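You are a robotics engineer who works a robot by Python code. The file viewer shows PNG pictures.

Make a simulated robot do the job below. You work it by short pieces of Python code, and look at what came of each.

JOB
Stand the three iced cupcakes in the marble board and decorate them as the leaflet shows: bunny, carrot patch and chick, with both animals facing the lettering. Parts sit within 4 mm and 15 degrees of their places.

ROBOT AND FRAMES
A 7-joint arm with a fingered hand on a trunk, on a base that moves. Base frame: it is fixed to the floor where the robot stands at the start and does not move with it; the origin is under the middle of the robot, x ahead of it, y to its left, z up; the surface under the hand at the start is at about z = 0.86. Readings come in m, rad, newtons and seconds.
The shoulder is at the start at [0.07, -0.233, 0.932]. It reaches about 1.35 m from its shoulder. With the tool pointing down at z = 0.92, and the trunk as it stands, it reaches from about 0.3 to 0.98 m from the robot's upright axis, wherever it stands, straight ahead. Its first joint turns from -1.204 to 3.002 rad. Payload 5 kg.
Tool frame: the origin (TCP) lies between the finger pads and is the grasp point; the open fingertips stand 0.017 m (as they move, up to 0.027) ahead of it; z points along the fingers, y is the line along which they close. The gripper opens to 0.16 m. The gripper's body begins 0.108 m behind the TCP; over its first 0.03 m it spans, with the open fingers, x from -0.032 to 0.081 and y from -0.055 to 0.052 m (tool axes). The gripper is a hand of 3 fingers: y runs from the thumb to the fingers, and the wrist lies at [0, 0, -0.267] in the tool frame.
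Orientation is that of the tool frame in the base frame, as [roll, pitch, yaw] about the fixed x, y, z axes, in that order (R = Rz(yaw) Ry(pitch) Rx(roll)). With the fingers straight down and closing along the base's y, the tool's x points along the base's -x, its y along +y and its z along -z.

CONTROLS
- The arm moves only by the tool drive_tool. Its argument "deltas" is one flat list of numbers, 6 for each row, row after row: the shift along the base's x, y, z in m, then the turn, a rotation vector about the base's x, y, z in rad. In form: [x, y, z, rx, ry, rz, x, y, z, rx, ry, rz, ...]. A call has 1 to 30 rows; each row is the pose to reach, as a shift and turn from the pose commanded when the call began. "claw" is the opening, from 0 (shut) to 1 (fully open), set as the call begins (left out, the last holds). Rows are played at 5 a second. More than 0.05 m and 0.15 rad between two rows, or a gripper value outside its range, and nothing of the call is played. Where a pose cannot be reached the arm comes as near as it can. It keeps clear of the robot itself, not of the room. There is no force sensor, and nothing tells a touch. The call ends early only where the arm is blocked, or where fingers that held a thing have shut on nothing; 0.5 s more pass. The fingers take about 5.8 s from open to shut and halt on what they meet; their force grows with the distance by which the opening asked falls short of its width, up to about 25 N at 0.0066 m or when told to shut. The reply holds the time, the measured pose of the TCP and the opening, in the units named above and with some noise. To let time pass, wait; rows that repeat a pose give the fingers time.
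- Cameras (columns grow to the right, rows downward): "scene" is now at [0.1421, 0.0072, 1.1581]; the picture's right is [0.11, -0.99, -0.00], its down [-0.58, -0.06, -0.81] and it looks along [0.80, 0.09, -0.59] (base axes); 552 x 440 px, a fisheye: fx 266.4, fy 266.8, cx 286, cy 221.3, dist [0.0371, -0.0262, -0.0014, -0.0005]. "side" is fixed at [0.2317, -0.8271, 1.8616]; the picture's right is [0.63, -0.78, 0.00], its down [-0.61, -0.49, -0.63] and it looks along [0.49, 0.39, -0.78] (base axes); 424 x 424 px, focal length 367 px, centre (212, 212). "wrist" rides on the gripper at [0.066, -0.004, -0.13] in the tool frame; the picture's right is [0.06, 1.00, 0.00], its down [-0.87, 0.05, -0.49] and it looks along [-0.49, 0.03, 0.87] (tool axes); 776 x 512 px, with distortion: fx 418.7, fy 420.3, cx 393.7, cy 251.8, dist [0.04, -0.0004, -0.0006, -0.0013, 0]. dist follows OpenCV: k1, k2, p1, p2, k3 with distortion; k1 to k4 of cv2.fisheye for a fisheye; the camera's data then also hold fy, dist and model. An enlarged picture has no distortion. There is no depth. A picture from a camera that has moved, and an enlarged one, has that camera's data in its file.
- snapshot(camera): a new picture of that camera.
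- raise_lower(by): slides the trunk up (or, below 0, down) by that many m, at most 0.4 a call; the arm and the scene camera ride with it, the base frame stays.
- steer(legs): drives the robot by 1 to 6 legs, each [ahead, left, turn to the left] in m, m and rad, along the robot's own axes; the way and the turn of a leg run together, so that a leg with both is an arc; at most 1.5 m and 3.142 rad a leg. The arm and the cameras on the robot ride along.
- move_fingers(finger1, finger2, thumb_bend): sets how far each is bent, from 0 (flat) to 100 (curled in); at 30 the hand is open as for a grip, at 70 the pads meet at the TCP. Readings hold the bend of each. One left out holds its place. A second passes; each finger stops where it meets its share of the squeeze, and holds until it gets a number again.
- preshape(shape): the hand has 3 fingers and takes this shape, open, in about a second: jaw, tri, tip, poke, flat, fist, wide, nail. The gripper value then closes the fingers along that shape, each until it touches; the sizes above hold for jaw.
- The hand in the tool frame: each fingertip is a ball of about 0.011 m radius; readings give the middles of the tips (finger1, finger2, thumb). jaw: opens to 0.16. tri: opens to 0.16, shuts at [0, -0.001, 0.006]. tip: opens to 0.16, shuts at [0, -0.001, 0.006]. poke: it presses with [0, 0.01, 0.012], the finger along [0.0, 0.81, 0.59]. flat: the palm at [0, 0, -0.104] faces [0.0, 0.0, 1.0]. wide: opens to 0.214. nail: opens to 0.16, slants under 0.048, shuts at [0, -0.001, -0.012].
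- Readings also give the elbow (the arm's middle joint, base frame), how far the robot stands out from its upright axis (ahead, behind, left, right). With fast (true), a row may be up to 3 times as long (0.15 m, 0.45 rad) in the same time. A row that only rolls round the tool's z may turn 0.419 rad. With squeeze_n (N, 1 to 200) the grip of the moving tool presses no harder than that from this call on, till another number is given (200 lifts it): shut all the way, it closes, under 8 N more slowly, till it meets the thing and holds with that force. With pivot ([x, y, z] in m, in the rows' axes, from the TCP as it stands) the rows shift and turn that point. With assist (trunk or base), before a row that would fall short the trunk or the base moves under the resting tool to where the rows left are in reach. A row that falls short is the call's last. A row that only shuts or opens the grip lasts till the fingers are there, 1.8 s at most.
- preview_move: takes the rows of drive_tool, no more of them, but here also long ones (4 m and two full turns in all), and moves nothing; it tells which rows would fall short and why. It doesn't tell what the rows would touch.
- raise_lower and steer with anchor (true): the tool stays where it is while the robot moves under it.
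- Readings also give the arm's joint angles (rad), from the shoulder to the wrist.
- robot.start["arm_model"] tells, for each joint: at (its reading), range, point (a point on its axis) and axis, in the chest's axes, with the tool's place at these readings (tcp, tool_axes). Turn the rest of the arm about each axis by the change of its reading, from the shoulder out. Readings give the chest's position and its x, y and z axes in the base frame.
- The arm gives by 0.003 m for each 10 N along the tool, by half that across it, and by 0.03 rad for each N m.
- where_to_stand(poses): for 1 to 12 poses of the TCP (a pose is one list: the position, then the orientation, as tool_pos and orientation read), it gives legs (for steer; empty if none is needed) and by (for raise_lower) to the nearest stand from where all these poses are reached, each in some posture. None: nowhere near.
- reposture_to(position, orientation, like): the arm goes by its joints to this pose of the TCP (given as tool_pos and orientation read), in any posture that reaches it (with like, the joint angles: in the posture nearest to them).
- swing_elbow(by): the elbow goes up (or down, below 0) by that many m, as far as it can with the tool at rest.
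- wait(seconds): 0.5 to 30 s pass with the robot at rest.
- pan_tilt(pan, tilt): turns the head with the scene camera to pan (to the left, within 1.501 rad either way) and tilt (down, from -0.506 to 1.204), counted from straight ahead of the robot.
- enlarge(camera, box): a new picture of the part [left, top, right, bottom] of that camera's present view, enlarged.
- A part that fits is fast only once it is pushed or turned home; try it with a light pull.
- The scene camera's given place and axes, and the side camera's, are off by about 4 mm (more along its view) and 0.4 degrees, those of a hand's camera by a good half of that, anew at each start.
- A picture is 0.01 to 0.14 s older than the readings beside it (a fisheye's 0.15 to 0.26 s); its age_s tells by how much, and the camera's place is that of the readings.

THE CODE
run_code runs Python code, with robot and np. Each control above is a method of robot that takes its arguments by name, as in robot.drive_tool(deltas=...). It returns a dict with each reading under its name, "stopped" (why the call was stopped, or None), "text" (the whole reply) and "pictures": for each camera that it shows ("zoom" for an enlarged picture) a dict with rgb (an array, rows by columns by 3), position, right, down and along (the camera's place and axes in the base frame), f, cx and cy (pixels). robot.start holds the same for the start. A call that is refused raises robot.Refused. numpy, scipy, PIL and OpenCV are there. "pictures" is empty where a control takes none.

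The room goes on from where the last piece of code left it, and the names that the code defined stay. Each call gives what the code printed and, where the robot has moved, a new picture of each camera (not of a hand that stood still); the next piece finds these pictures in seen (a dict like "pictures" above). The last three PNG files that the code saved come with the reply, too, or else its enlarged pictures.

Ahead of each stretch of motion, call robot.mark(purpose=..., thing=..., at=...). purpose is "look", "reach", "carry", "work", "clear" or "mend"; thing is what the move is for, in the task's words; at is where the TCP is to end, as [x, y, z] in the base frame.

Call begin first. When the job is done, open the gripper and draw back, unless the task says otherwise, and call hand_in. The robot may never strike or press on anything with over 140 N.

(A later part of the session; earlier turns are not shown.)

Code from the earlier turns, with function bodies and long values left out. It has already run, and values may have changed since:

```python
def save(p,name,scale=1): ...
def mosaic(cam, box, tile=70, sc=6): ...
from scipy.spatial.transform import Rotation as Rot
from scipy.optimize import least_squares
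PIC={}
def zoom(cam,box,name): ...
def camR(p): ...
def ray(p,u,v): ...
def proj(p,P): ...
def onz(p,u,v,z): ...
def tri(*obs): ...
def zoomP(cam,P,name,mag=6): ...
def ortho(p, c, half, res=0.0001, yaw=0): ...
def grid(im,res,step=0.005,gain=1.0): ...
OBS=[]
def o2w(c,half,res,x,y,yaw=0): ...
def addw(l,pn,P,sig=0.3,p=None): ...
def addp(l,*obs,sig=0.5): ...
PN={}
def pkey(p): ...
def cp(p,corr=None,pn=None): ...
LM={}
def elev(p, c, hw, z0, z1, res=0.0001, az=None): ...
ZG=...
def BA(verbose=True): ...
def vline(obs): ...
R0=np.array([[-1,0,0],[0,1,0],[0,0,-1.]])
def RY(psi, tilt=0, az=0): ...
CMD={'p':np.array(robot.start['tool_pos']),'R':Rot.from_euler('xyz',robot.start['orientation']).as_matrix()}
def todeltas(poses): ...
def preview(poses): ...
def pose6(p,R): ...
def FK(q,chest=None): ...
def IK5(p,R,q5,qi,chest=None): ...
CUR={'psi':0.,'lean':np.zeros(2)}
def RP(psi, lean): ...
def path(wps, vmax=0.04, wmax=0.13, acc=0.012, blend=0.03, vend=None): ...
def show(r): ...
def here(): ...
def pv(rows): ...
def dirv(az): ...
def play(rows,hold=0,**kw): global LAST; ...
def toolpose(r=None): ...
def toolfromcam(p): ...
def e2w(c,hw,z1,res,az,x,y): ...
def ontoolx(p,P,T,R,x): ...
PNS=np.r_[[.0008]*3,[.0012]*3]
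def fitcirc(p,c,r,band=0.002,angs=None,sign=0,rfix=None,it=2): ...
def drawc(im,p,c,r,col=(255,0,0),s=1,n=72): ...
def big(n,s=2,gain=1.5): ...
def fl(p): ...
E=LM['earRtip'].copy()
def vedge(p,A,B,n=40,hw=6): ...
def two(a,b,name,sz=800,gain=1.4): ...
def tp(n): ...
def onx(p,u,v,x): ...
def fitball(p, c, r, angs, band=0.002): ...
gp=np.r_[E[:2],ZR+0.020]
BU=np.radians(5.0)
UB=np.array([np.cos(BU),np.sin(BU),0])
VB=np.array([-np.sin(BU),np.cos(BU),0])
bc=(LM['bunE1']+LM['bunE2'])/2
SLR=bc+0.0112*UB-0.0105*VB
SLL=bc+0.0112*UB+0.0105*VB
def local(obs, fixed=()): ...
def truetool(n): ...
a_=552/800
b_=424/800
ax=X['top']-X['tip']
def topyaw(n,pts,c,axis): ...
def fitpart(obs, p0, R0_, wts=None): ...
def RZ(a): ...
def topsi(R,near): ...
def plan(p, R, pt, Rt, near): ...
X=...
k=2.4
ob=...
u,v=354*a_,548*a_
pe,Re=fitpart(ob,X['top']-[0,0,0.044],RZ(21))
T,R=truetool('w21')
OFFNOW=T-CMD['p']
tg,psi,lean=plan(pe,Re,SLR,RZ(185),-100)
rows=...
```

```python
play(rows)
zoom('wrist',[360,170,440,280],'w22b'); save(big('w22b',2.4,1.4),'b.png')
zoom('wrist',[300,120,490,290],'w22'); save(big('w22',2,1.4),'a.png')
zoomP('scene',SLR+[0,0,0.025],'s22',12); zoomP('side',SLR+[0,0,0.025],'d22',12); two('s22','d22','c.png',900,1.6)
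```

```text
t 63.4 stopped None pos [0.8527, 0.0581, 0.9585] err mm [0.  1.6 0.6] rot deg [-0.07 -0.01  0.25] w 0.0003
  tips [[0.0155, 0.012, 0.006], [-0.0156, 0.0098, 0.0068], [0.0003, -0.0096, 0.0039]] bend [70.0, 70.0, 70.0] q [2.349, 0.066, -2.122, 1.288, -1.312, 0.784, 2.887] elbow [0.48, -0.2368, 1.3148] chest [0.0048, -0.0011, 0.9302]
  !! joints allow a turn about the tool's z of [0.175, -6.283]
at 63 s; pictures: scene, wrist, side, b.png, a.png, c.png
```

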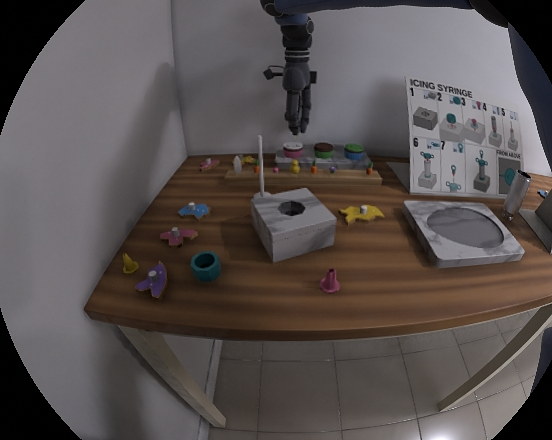

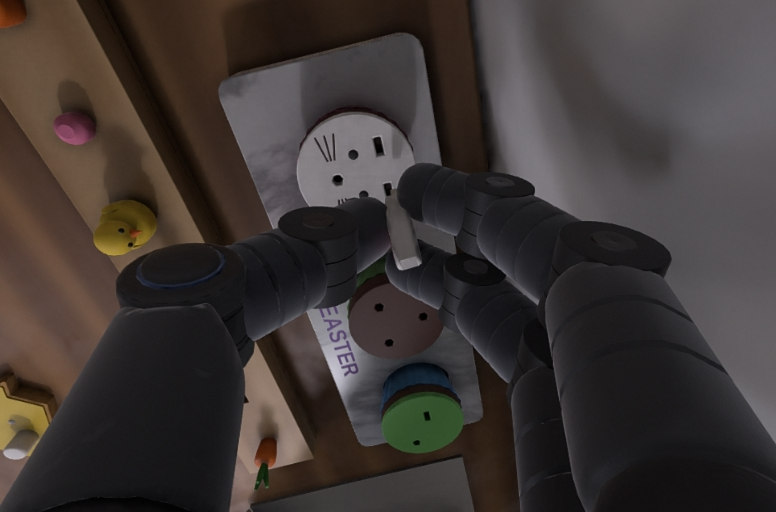

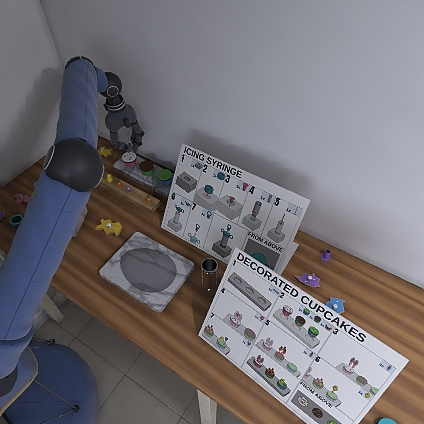

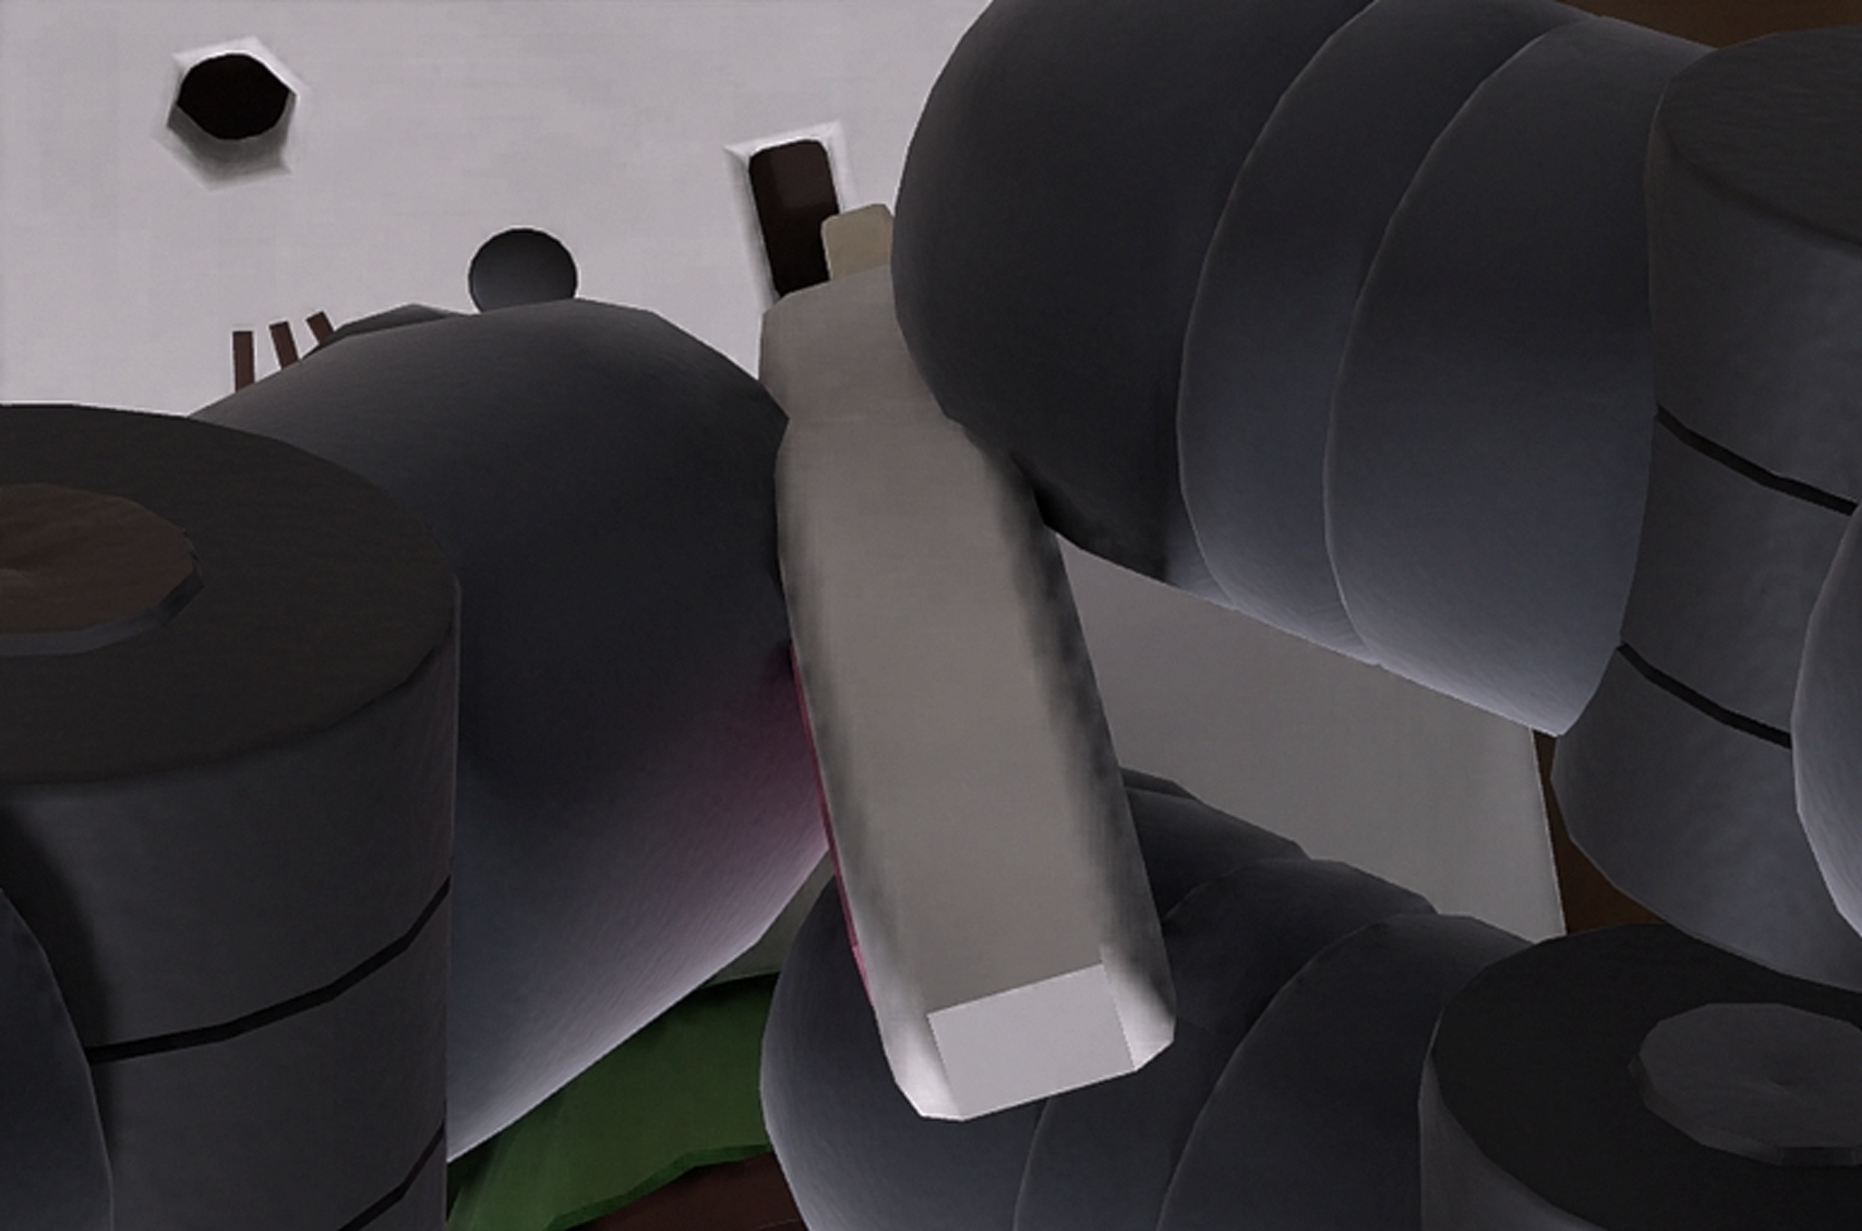

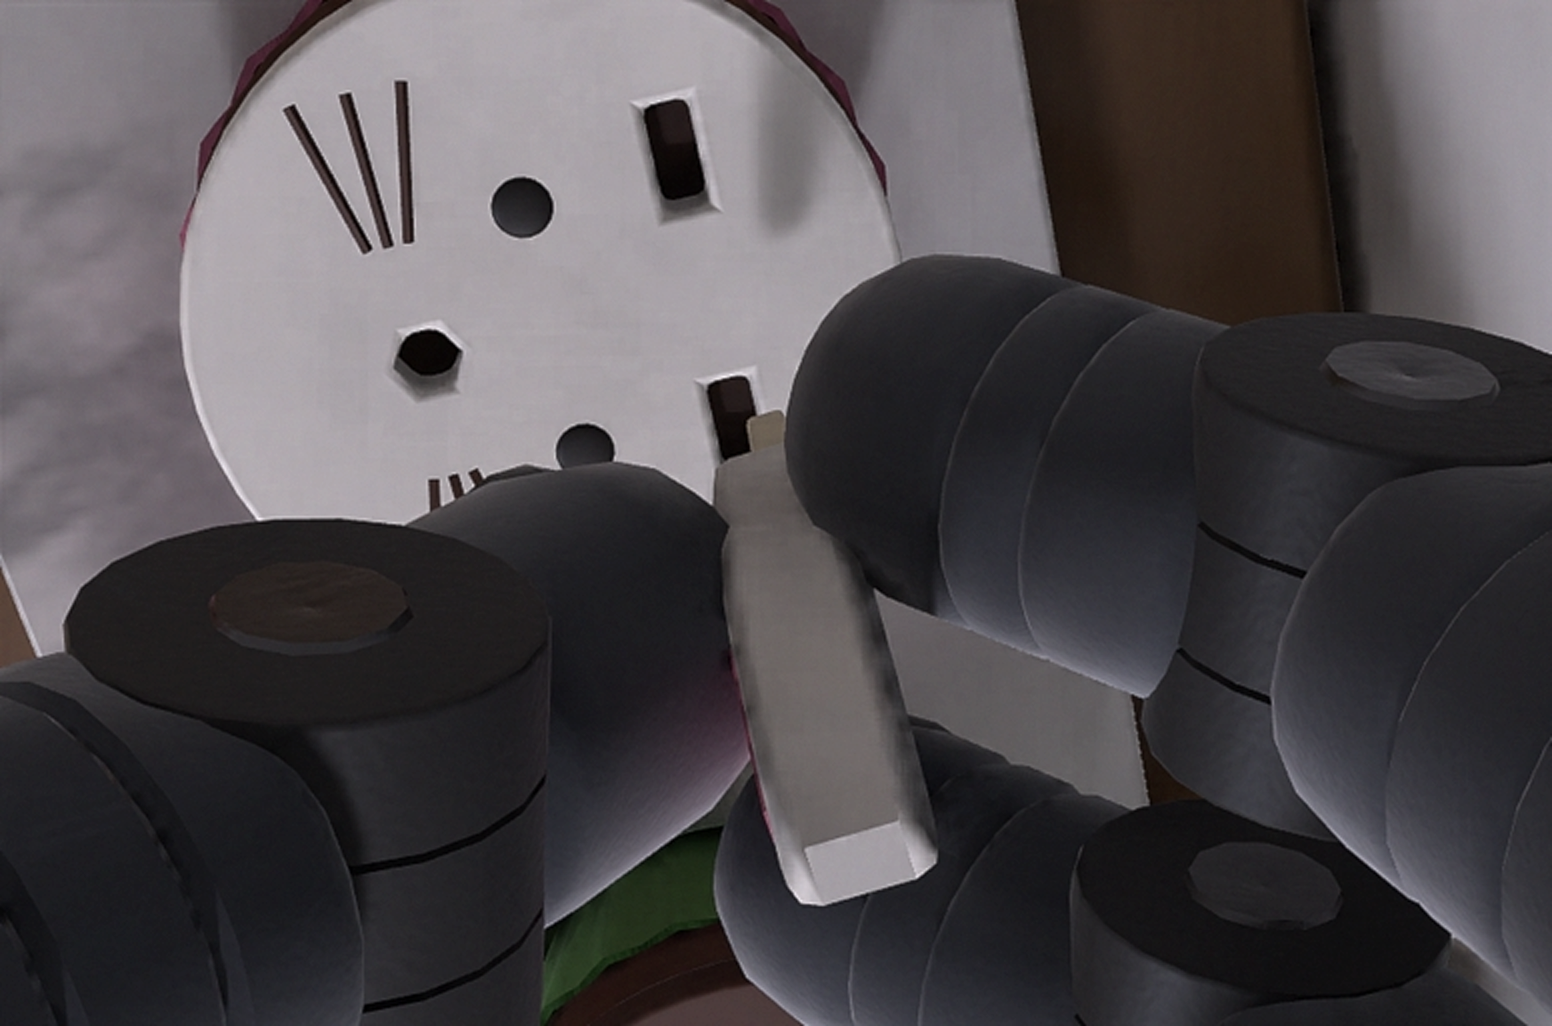

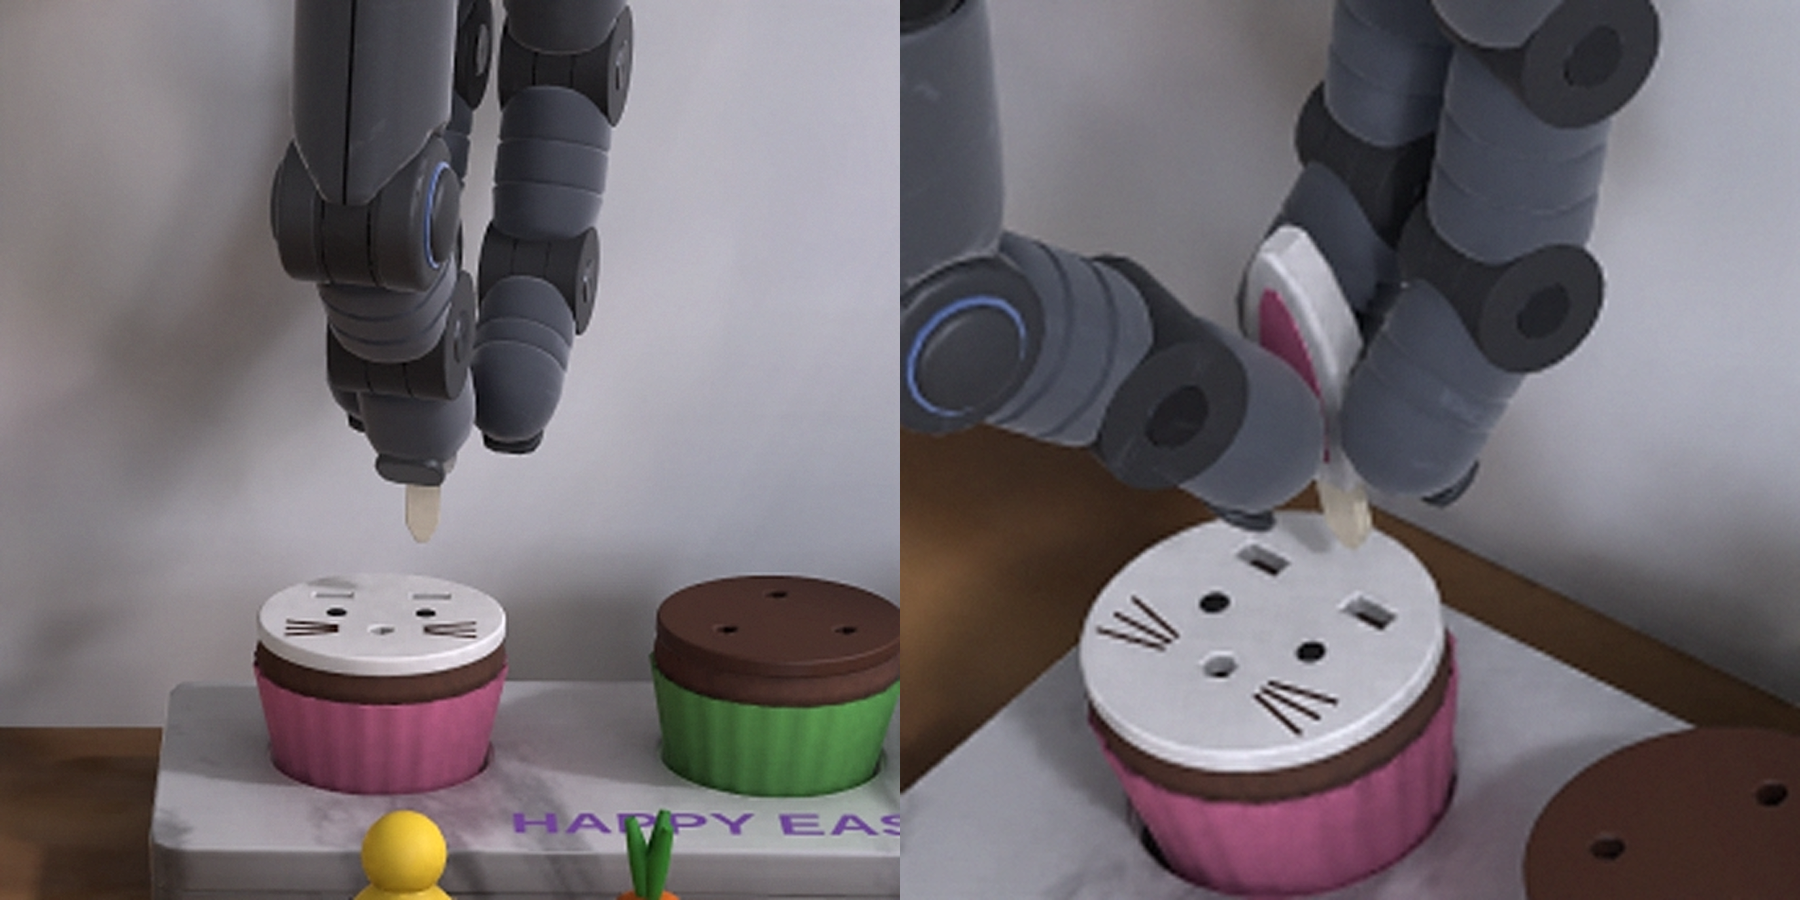

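```python
a_=552/900;b_=424/900
base=[('bunE1','w22',522/2,207/2),('bunE2','w22b',523/k,277/k),('bunN','w22b',232/k,114/k),('bunSL','w22',676/2,156/2),
      ('bunE1','s22',336.5*a_,612*a_),('bunE2','s22',426*a_,613*a_),('bunN','s22',380*a_,630*a_),('bunSL','s22',333*a_,595*a_),('bunSR','s22',431*a_,596.5*a_),('brL','s22',726*a_,629.5*a_),('brB','s22',777*a_,595*a_),
      ('bunE1','d22',314*b_,601*b_),('bunE2','d22',410*b_,651*b_),('bunN','d22',319*b_,666*b_),('bunSL','d22',361*b_,557*b_),('bunSR','d22',467*b_,611*b_)]
for l,n,u,v in base: OBS.append((l,n,u,v,0.12 if n[0]=='w' else 0.25))
ZG[-1]+=['bunSL','bunSR']
BA(['bunE','bunN','bunS'])
tip=tri((cp('s22'),422*a_,542*a_),(cp('d22'),455*b_,546*b_)); print('tip',tip,(tip[0]-LM['bunSR'])*1000)
ob=[((2.5,-1.8,44),'w22b',927/k,1015/k),((-2.5,-1.8,44),'w22b',1104/k,962/k),((-2.5,1.8,44),'w22b',1135/k,1070/k),((2.5,1.8,44),'w22b',962/k,1120/k),
    ((0,-3.1,-11),'w22b',856/k,209/k),((0,0,44),'d22',381*b_,240*b_),((0,0,-15),'s22',422*a_,542*a_),((0,0,-15),'d22',455*b_,546*b_)]
pe,Re=fitpart(ob,SLR+[0,0,0.024],RZ(185))
top=tri((cp('w22b'),1032/k,1042/k),(cp('d22'),381*b_,240*b_)); print('top',top,np.linalg.norm(top[0]-tip[0]))
print('model tip - slot',(pe+Re@[0,0,-0.015]-LM['bunSR'])*1000)
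T,R=truetool('w22'); OFFNOW=T-CMD['p']; print(OFFNOW)
d=LM['bunSL']-LM['bunSR']; print('slot az',np.degrees(np.arctan2(d[1],d[0])),np.linalg.norm(d), onz(cp('w22b'),781/k,134/k,LM['bunSR'][2])-0.0044*VB)
```

```text
scene [ 0.7 -0.4 -0. ] [0.24 0.09 0.06] sd [1.2 1.6 1.3] [0.09 0.09 0.07]
side [-0.7  1.9 -2. ] [0.14 0.1  0.28] sd [1.8 2.  1.9] [0.08 0.08 0.07]
wrist [ 1.1 -1.3 -2.2] [0.06 0.06 0.03] sd [0.4 0.9 1.5] [0.1  0.09 0.08]
cost 66.55816100012674 n 141 pose noise rms [0.274  0.552  0.2929 0.2365 0.1738 0.241 ]
bunE1 [0.8441 0.0765 0.9103] sd [0.4 0.4 1.9] res [0.2 0.1 0.  0.1 0.2]
bunE2 [0.8456 0.0576 0.9102] sd [0.4 0.4 1.9] res [0.2 0.  0.  0.1 0.1]
bunN [0.8353 0.0662 0.9099] sd [0.4 0.4 1.8] res [0.  0.  0.1 0.2 0.1]
bunSL [0.8554 0.0784 0.91  ] sd [0.4 0.4 1.9] res [0.  0.  0.1]
bunSR [0.8569 0.0574 0.91  ] sd [0.5 0.4 1.9] res [0.1 0.1]
tip (array([0.8587, 0.0594, 0.9209]), [0.3, 0.3]) [ 1.7548  2.0372 10.9104]
res/sig [0.5 1.3 0.3 0.6 0.8 0.3 4.  1.7] sd mm [0.05 0.08 0.17] deg [0.08 0.07 0.52]
base [0.859  0.0603 0.935 ] lean deg [-1.3  -1.05] front az -170.8
top (array([0.8579, 0.0594, 0.979 ]), [0.0, 0.0]) 0.0580659966162996
model tip - slot [ 2.395   3.142  10.0607]
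[0.0008 0.0024 0.001 ]
slot az 94.01313070042386 0.021062312051431595 [0.8571 0.0575 0.91  ]
at 63 s; pictures: none, as the robot has not moved
```

```python
SLR=LM['bunSR'].copy(); SLL=LM['bunSL'].copy()
ob=[((2.5,-1.8,44),'w22b',927/k,1015/k),((-2.5,-1.8,44),'w22b',1104/k,962/k),((-2.5,1.8,44),'w22b',1135/k,1070/k),((2.5,1.8,44),'w22b',962/k,1120/k),
    ((0,-3.5,-12),'w22b',856/k,209/k),((0,0,44),'d22',381*b_,240*b_),((0,0,-14.3),'s22',422*a_,542*a_),((0,0,-14.3),'d22',455*b_,546*b_)]
pe,Re=fitpart(ob,SLR+[0,0,0.024],RZ(185)); print('model tip - slot',(pe+Re@[0,0,-0.0143]-SLR)*1000)
tg,psi,lean=plan(pe,Re,SLR,RZ(185.3),-100); print(tg-CMD['p'],psi,lean)
rows=path([(tg+[0,0,0.017],psi,lean)],vmax=0.005,wmax=0.04,acc=0.003)
if pv(np.vstack([rows,np.r_[tg,psi,lean]])):
    play(rows)
    zoom('wrist',[360,170,440,280],'w23b'); save(big('w23b',2.4,1.6),'b.png')
    zoomP('scene',SLR+[0,0,0.012],'s23',20); zoomP('side',SLR+[0,0,0.025],'d23',14); two('s23','d23','c.png',900,1.6)
```

```text
res/sig [0.8 1.2 0.2 0.5 0.3 0.3 0.8 2. ] sd mm [0.05 0.08 0.16] deg [0.08 0.07 0.52]
base [0.859  0.0596 0.9349] lean deg [-1.36 -0.29] front az -170.9
model tip - slot [ 2.4483  2.2921 10.6526]
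[-0.0016 -0.0018 -0.0248] -104.7051657595622 [-4.0772  0.6746]
4 rows: every row is in reach
t 64.5 stopped None pos [0.8518, 0.0567, 0.952] err mm [0.7 1.9 1.9] rot deg [ 0.09  0.05 -0.14] w 0.0003
  tips [[0.0155, 0.012, 0.006], [-0.0156, 0.0098, 0.0068], [0.0003, -0.0096, 0.0039]] bend [70.0, 70.0, 70.0] q [2.337, 0.059, -2.121, 1.274, -1.342, 0.792, 2.934] elbow [0.4909, -0.2349, 1.3067] chest [0.0048, -0.0012, 0.9302]
  !! joints allow a turn about the tool's z of [0.0, -6.283]
at 64 s; pictures: scene, wrist, side, b.png, c.png
```

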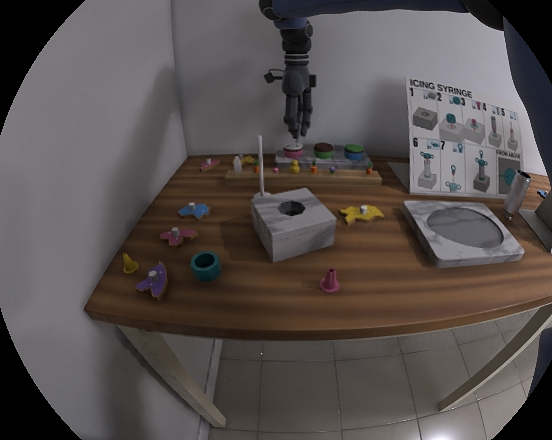

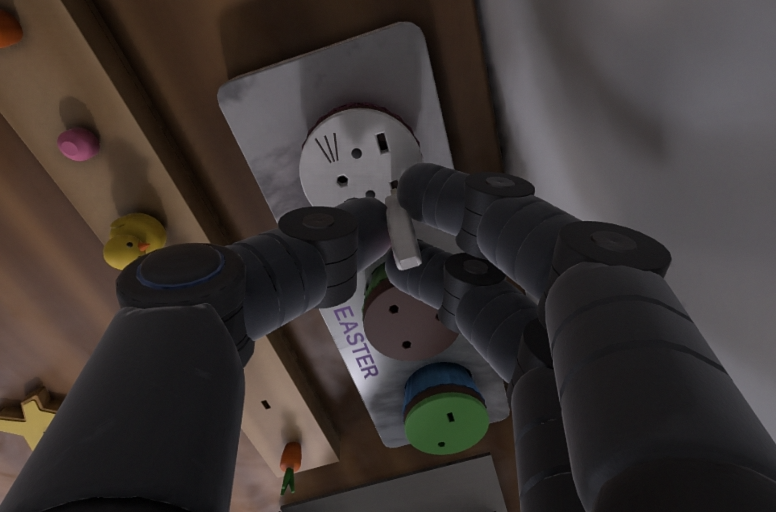

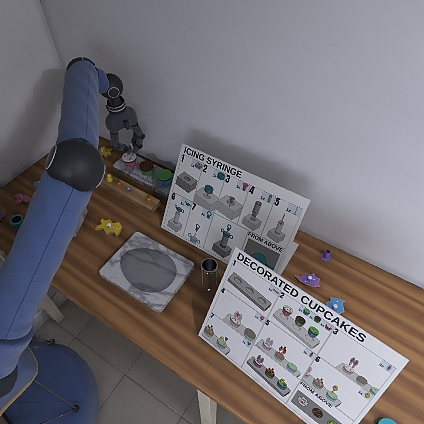

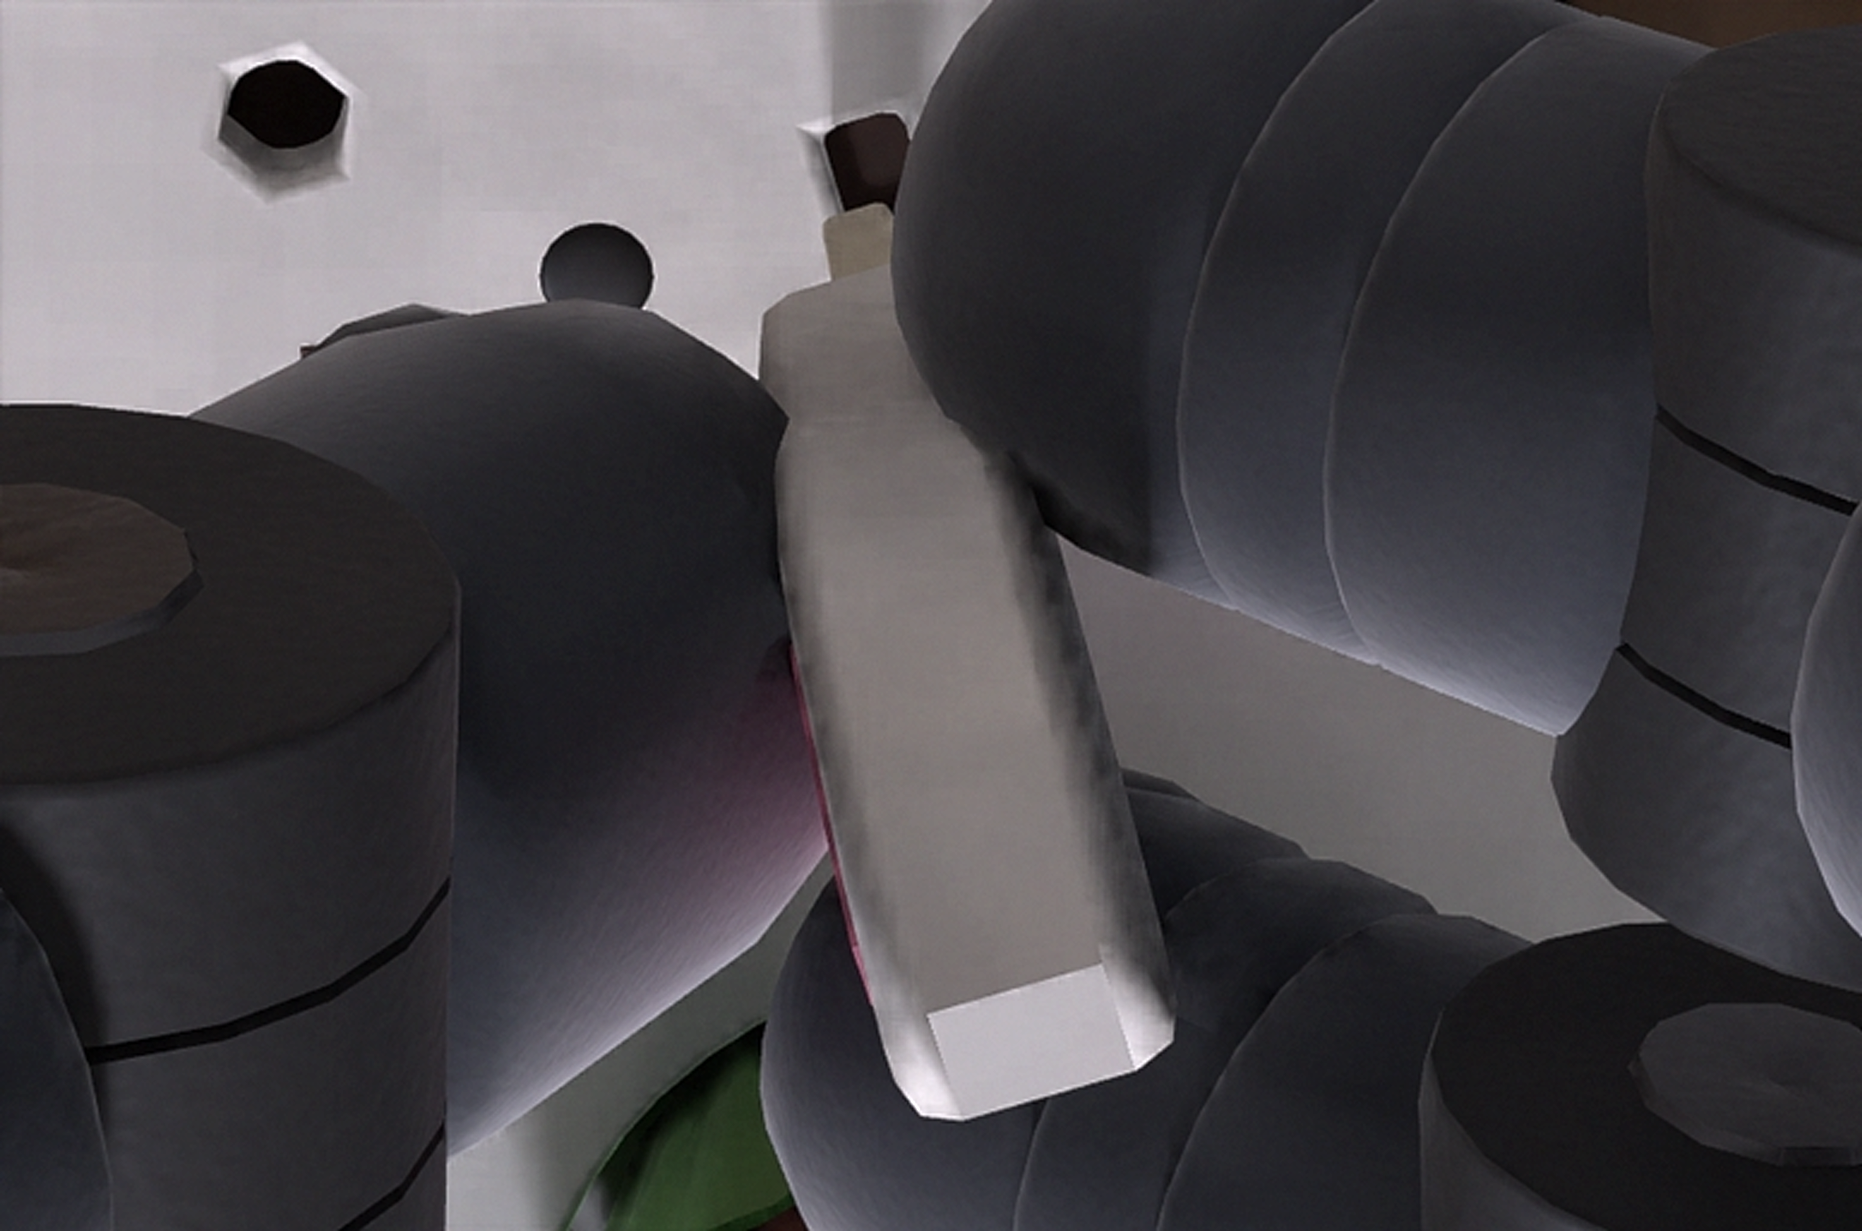

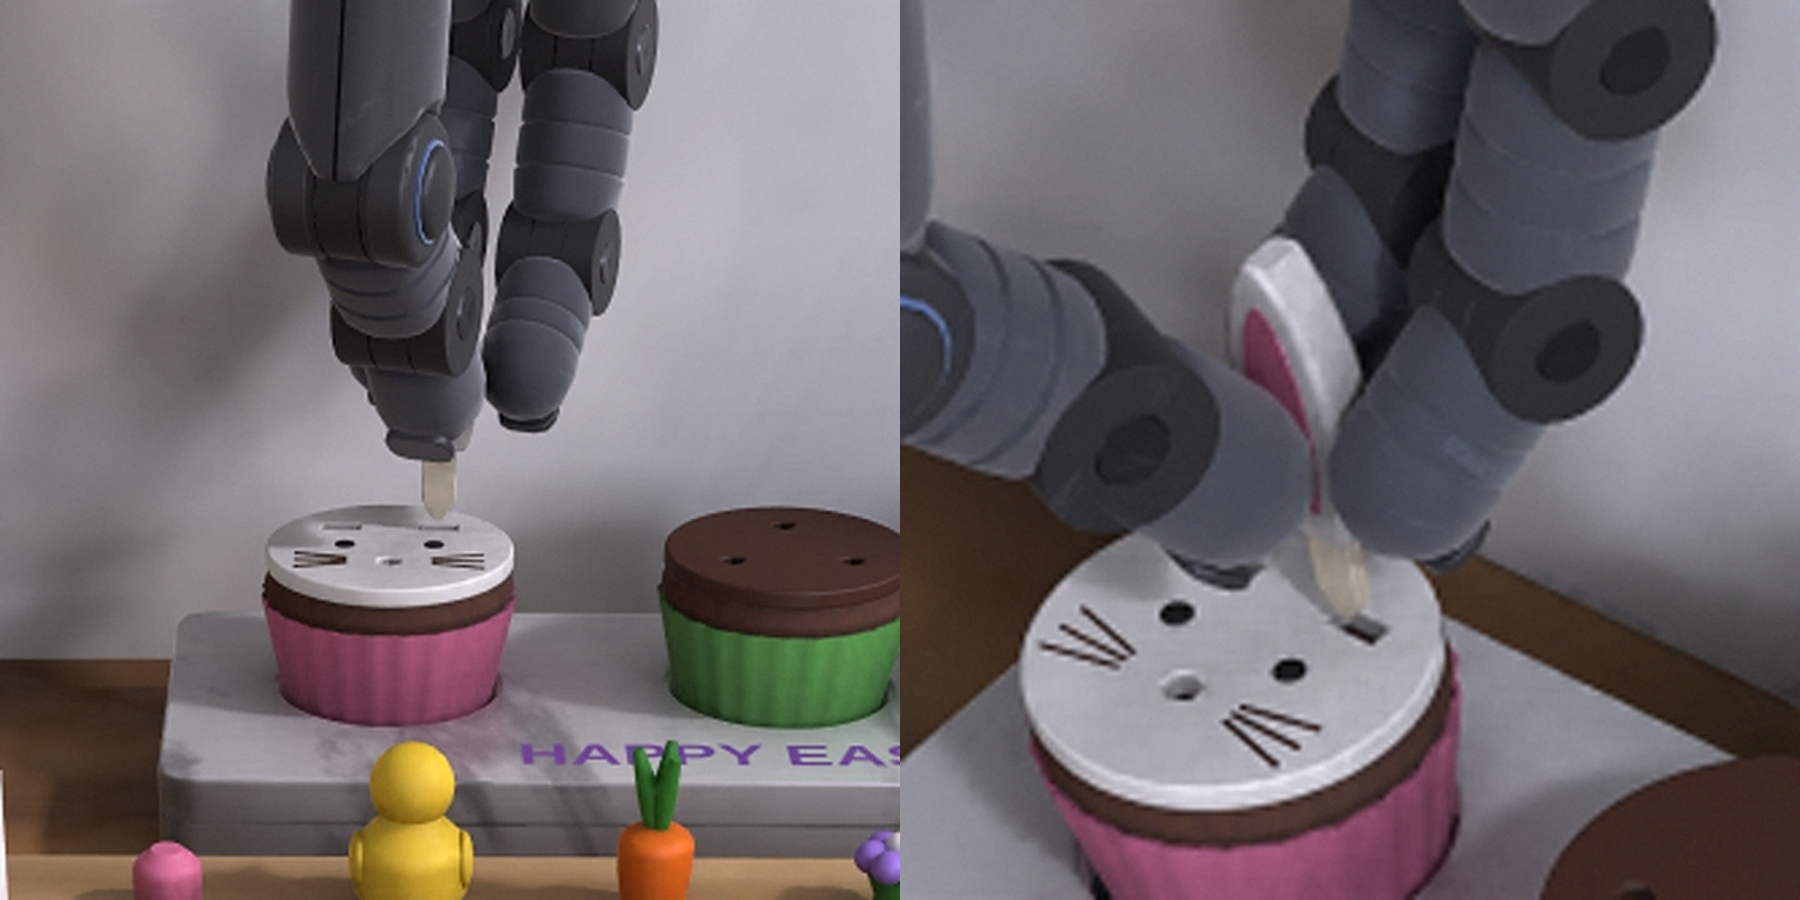

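```python
X=local([('bunE2','w23b',597/k,275/k),('bunN','w23b',285/k,123/k),('bunE1','s23',345*a_,543.5*a_),('bunE2','s23',434*a_,544.5*a_),('bunE2','d23',390*b_,670*b_),('bunE1','d23',277*b_,612*b_),
         ('tip','s23',437.5*a_,519*a_),('tip','d23',449*b_,617*b_)],fixed=('bunE1','bunE2','bunN'))
print((X['tip']-SLR)*1000)
ob=[((2.5,-1.8,44),'w23b',927/k,1015/k),((-2.5,-1.8,44),'w23b',1104/k,962/k),((-2.5,1.8,44),'w23b',1135/k,1070/k),((2.5,1.8,44),'w23b',962/k,1120/k),
    ((0,-3.5,-12),'w23b',857/k,209/k),((0,0,44),'d23',368*b_,254*b_),((0,0,-14.3),'s23',437.5*a_,519*a_),((0,0,-14.3),'d23',449*b_,617*b_)]
pe,Re=fitpart(ob,SLR+[0,0,0.017],RZ(185)); print('model tip - slot',(pe+Re@[0,0,-0.0143]-SLR)*1000)
print(truetool('w23b')[0]-CMD['p'])
```

```text
res mm [0.07 0.06 0.11 0.09 0.11 0.1  0.19 0.19]
[-0.7011  0.1093  1.8569]
res/sig [0.9 1.  0.3 0.4 1.  1.6 4.6 2.4] sd mm [0.05 0.08 0.16] deg [0.08 0.07 0.52]
base [0.8562 0.0565 0.9271] lean deg [-0.1   0.13] front az -175.0
model tip - slot [-0.6558 -0.912   2.8462]
[0.0001 0.0014 0.0008]
at 64 s; pictures: none, as the robot has not moved
```

```python
p0=CMD['p'].copy()+[0.00065,0.0001,0]
play([np.r_[p0-[0,0,dz],CUR['psi'],CUR['lean']] for dz in (0.0003,0.0015,0.004,0.007)])
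zoom('wrist',[360,170,440,280],'w24b'); save(big('w24b',1.6,1.6),'b.png')
zoomP('scene',SLR+[0,0,0.012],'s24',20); zoomP('side',SLR+[0,0,0.025],'d24',14); two('s24','d24','c.png',900,1.6)
```

```text
t 65.6 stopped None pos [0.8516, 0.0564, 0.9447] err mm [-0.1  1.5  1.6] rot deg [0.02 0.01 0.09] w 0.0003
  tips [[0.0155, 0.012, 0.006], [-0.0156, 0.0098, 0.0068], [0.0003, -0.0096, 0.0039]] bend [70.0, 70.0, 70.0] q [2.328, 0.063, -2.117, 1.281, -1.339, 0.782, 2.941] elbow [0.491, -0.232, 1.3047] chest [0.0049, -0.0012, 0.9302]
  !! joints allow a turn about the tool's z of [0.0, -6.283]
at 66 s; pictures: scene, wrist, side, b.png, c.png
```

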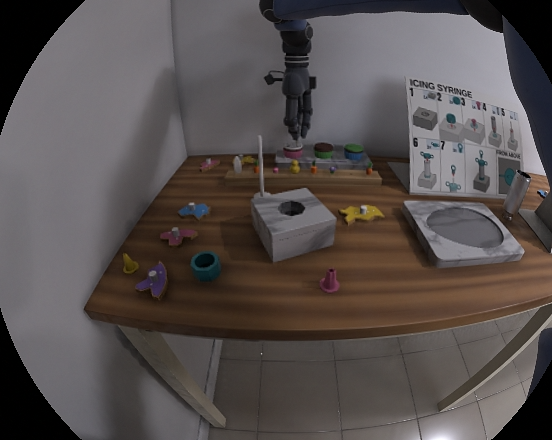

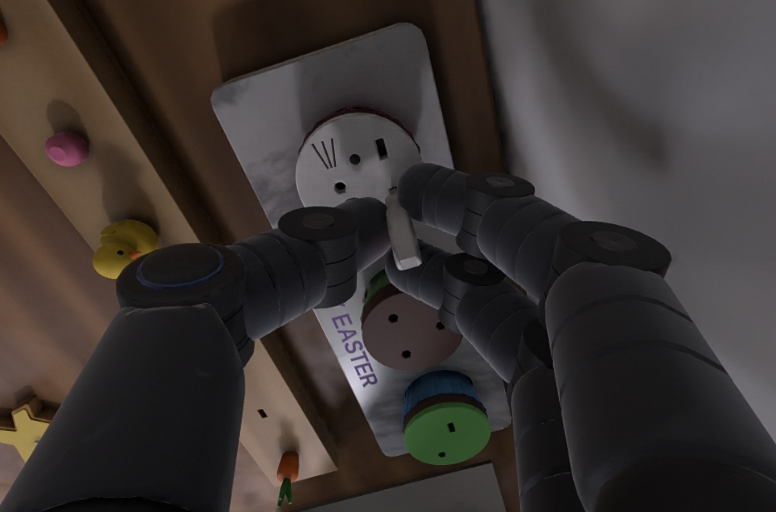

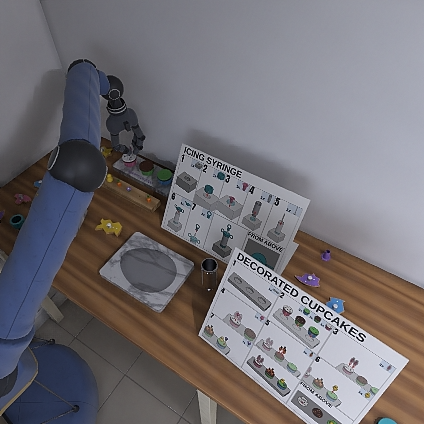

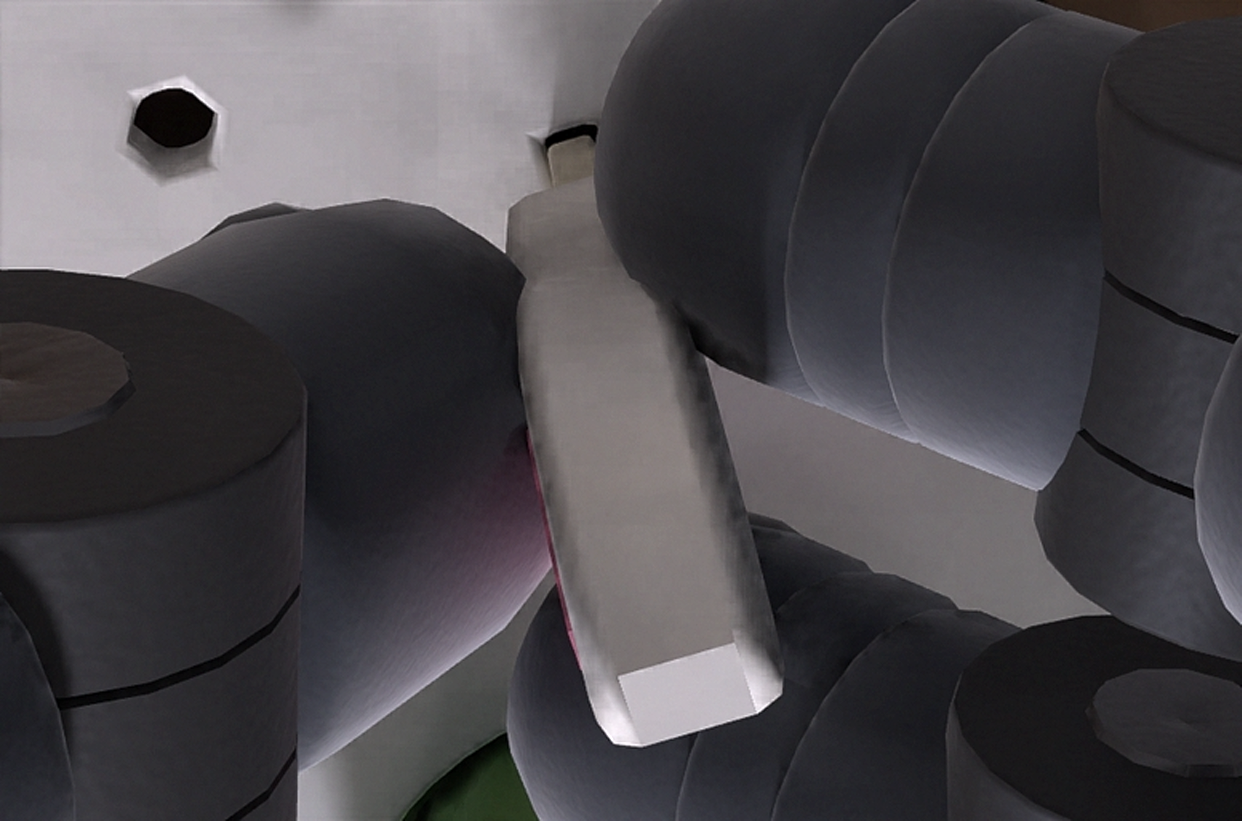

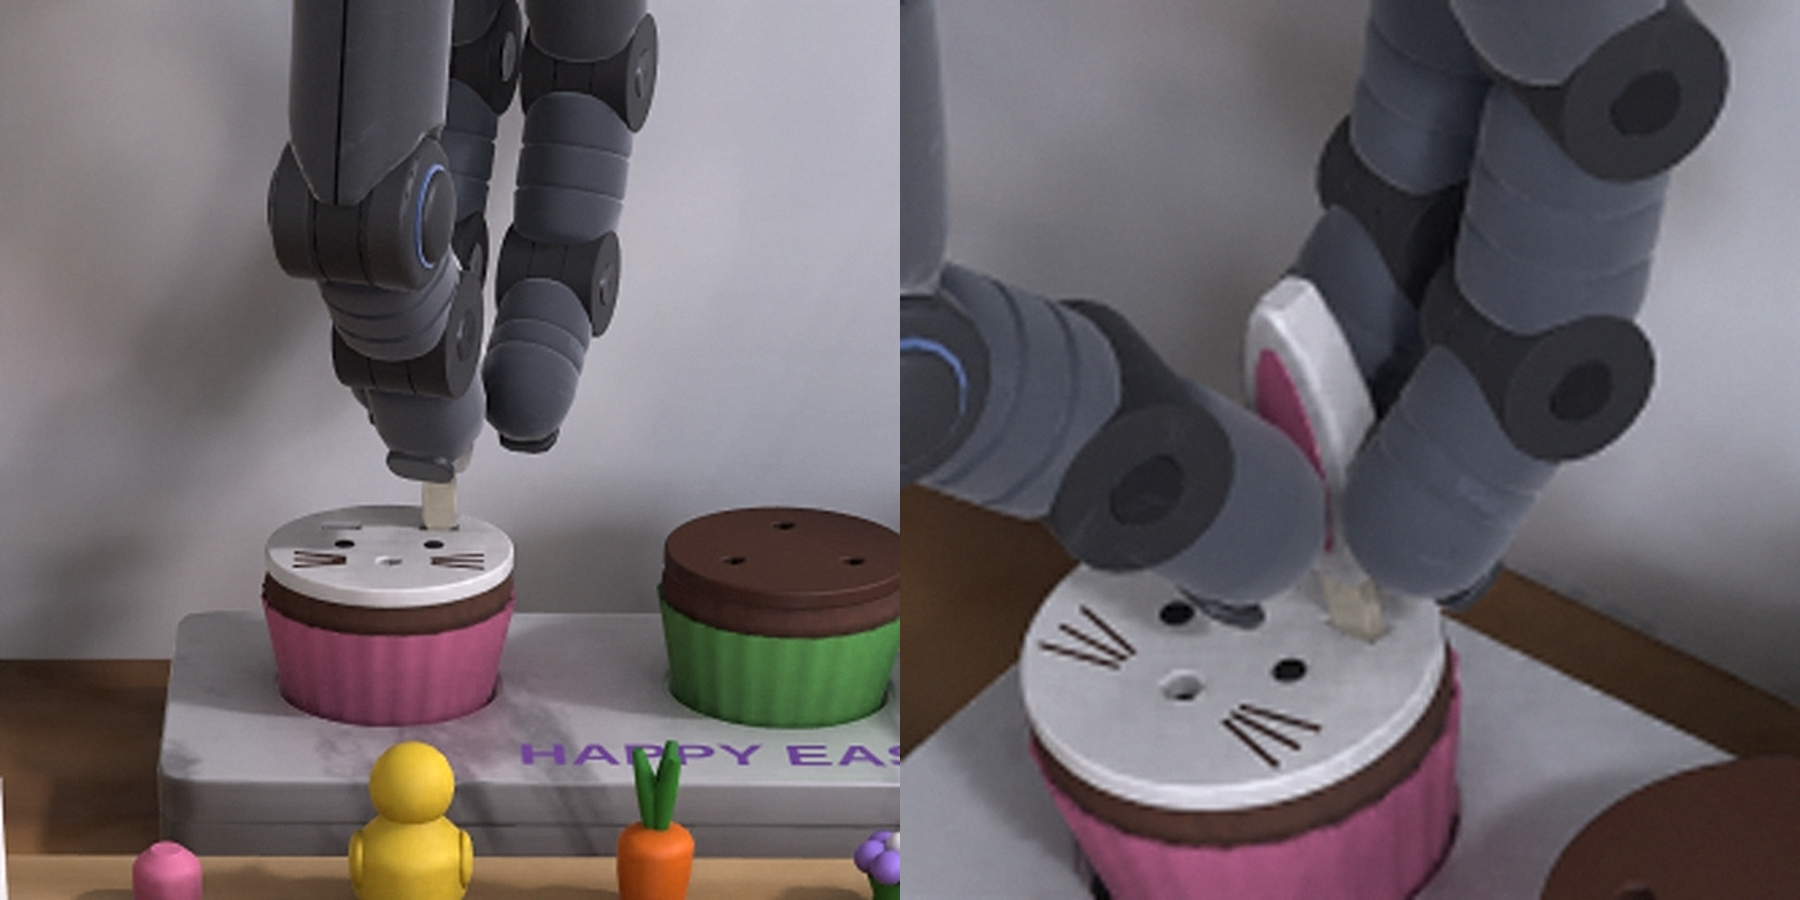

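```python
def down(dzs,shift=(0,0,0),**kw):
    p0=CMD['p'].copy()+shift
    return play([np.r_[p0-[0,0,dz*1e-3],CUR['psi'],CUR['lean']] for dz in dzs],**kw)
robot.mark(purpose='work',thing='bunny ear',at=fl(CMD['p']-[0,0,0.0115]))
down((3,6,8.5,10.5,11.5))
zoom('wrist',[360,170,440,280],'w25b'); save(big('w25b',1.6,1.6),'b.png')
zoomP('scene',SLR+[0,0,0.012],'s25',20); zoomP('side',SLR+[0,0,0.025],'d25',14); two('s25','d25','c.png',900,1.6)
print(proj(cp('d25'),SLR+[0,0,0.044])/b_+[900,0], proj(cp('d25'),SLR+[0,0,0.046])/b_+[900,0])
```

```text
t 66.9 stopped None pos [0.852, 0.0568, 0.9342] err mm [0.3 1.9 2.6] rot deg [0.04 0.06 0.04] w 0.0
  tips [[0.0155, 0.012, 0.006], [-0.0154, 0.0095, 0.0061], [0.0004, -0.0087, 0.0054]] bend [70.0, 71.0, 70.0] q [2.314, 0.07, -2.107, 1.297, -1.33, 0.761, 2.957] elbow [0.4971, -0.2414, 1.2975] chest [0.0047, -0.0012, 0.9302]
  !! joints allow a turn about the tool's z of [0.0, -6.283]
[1295.4443  358.1426] [1292.6435  345.742 ]
at 67 s; pictures: scene, wrist, side, b.png, c.png
```

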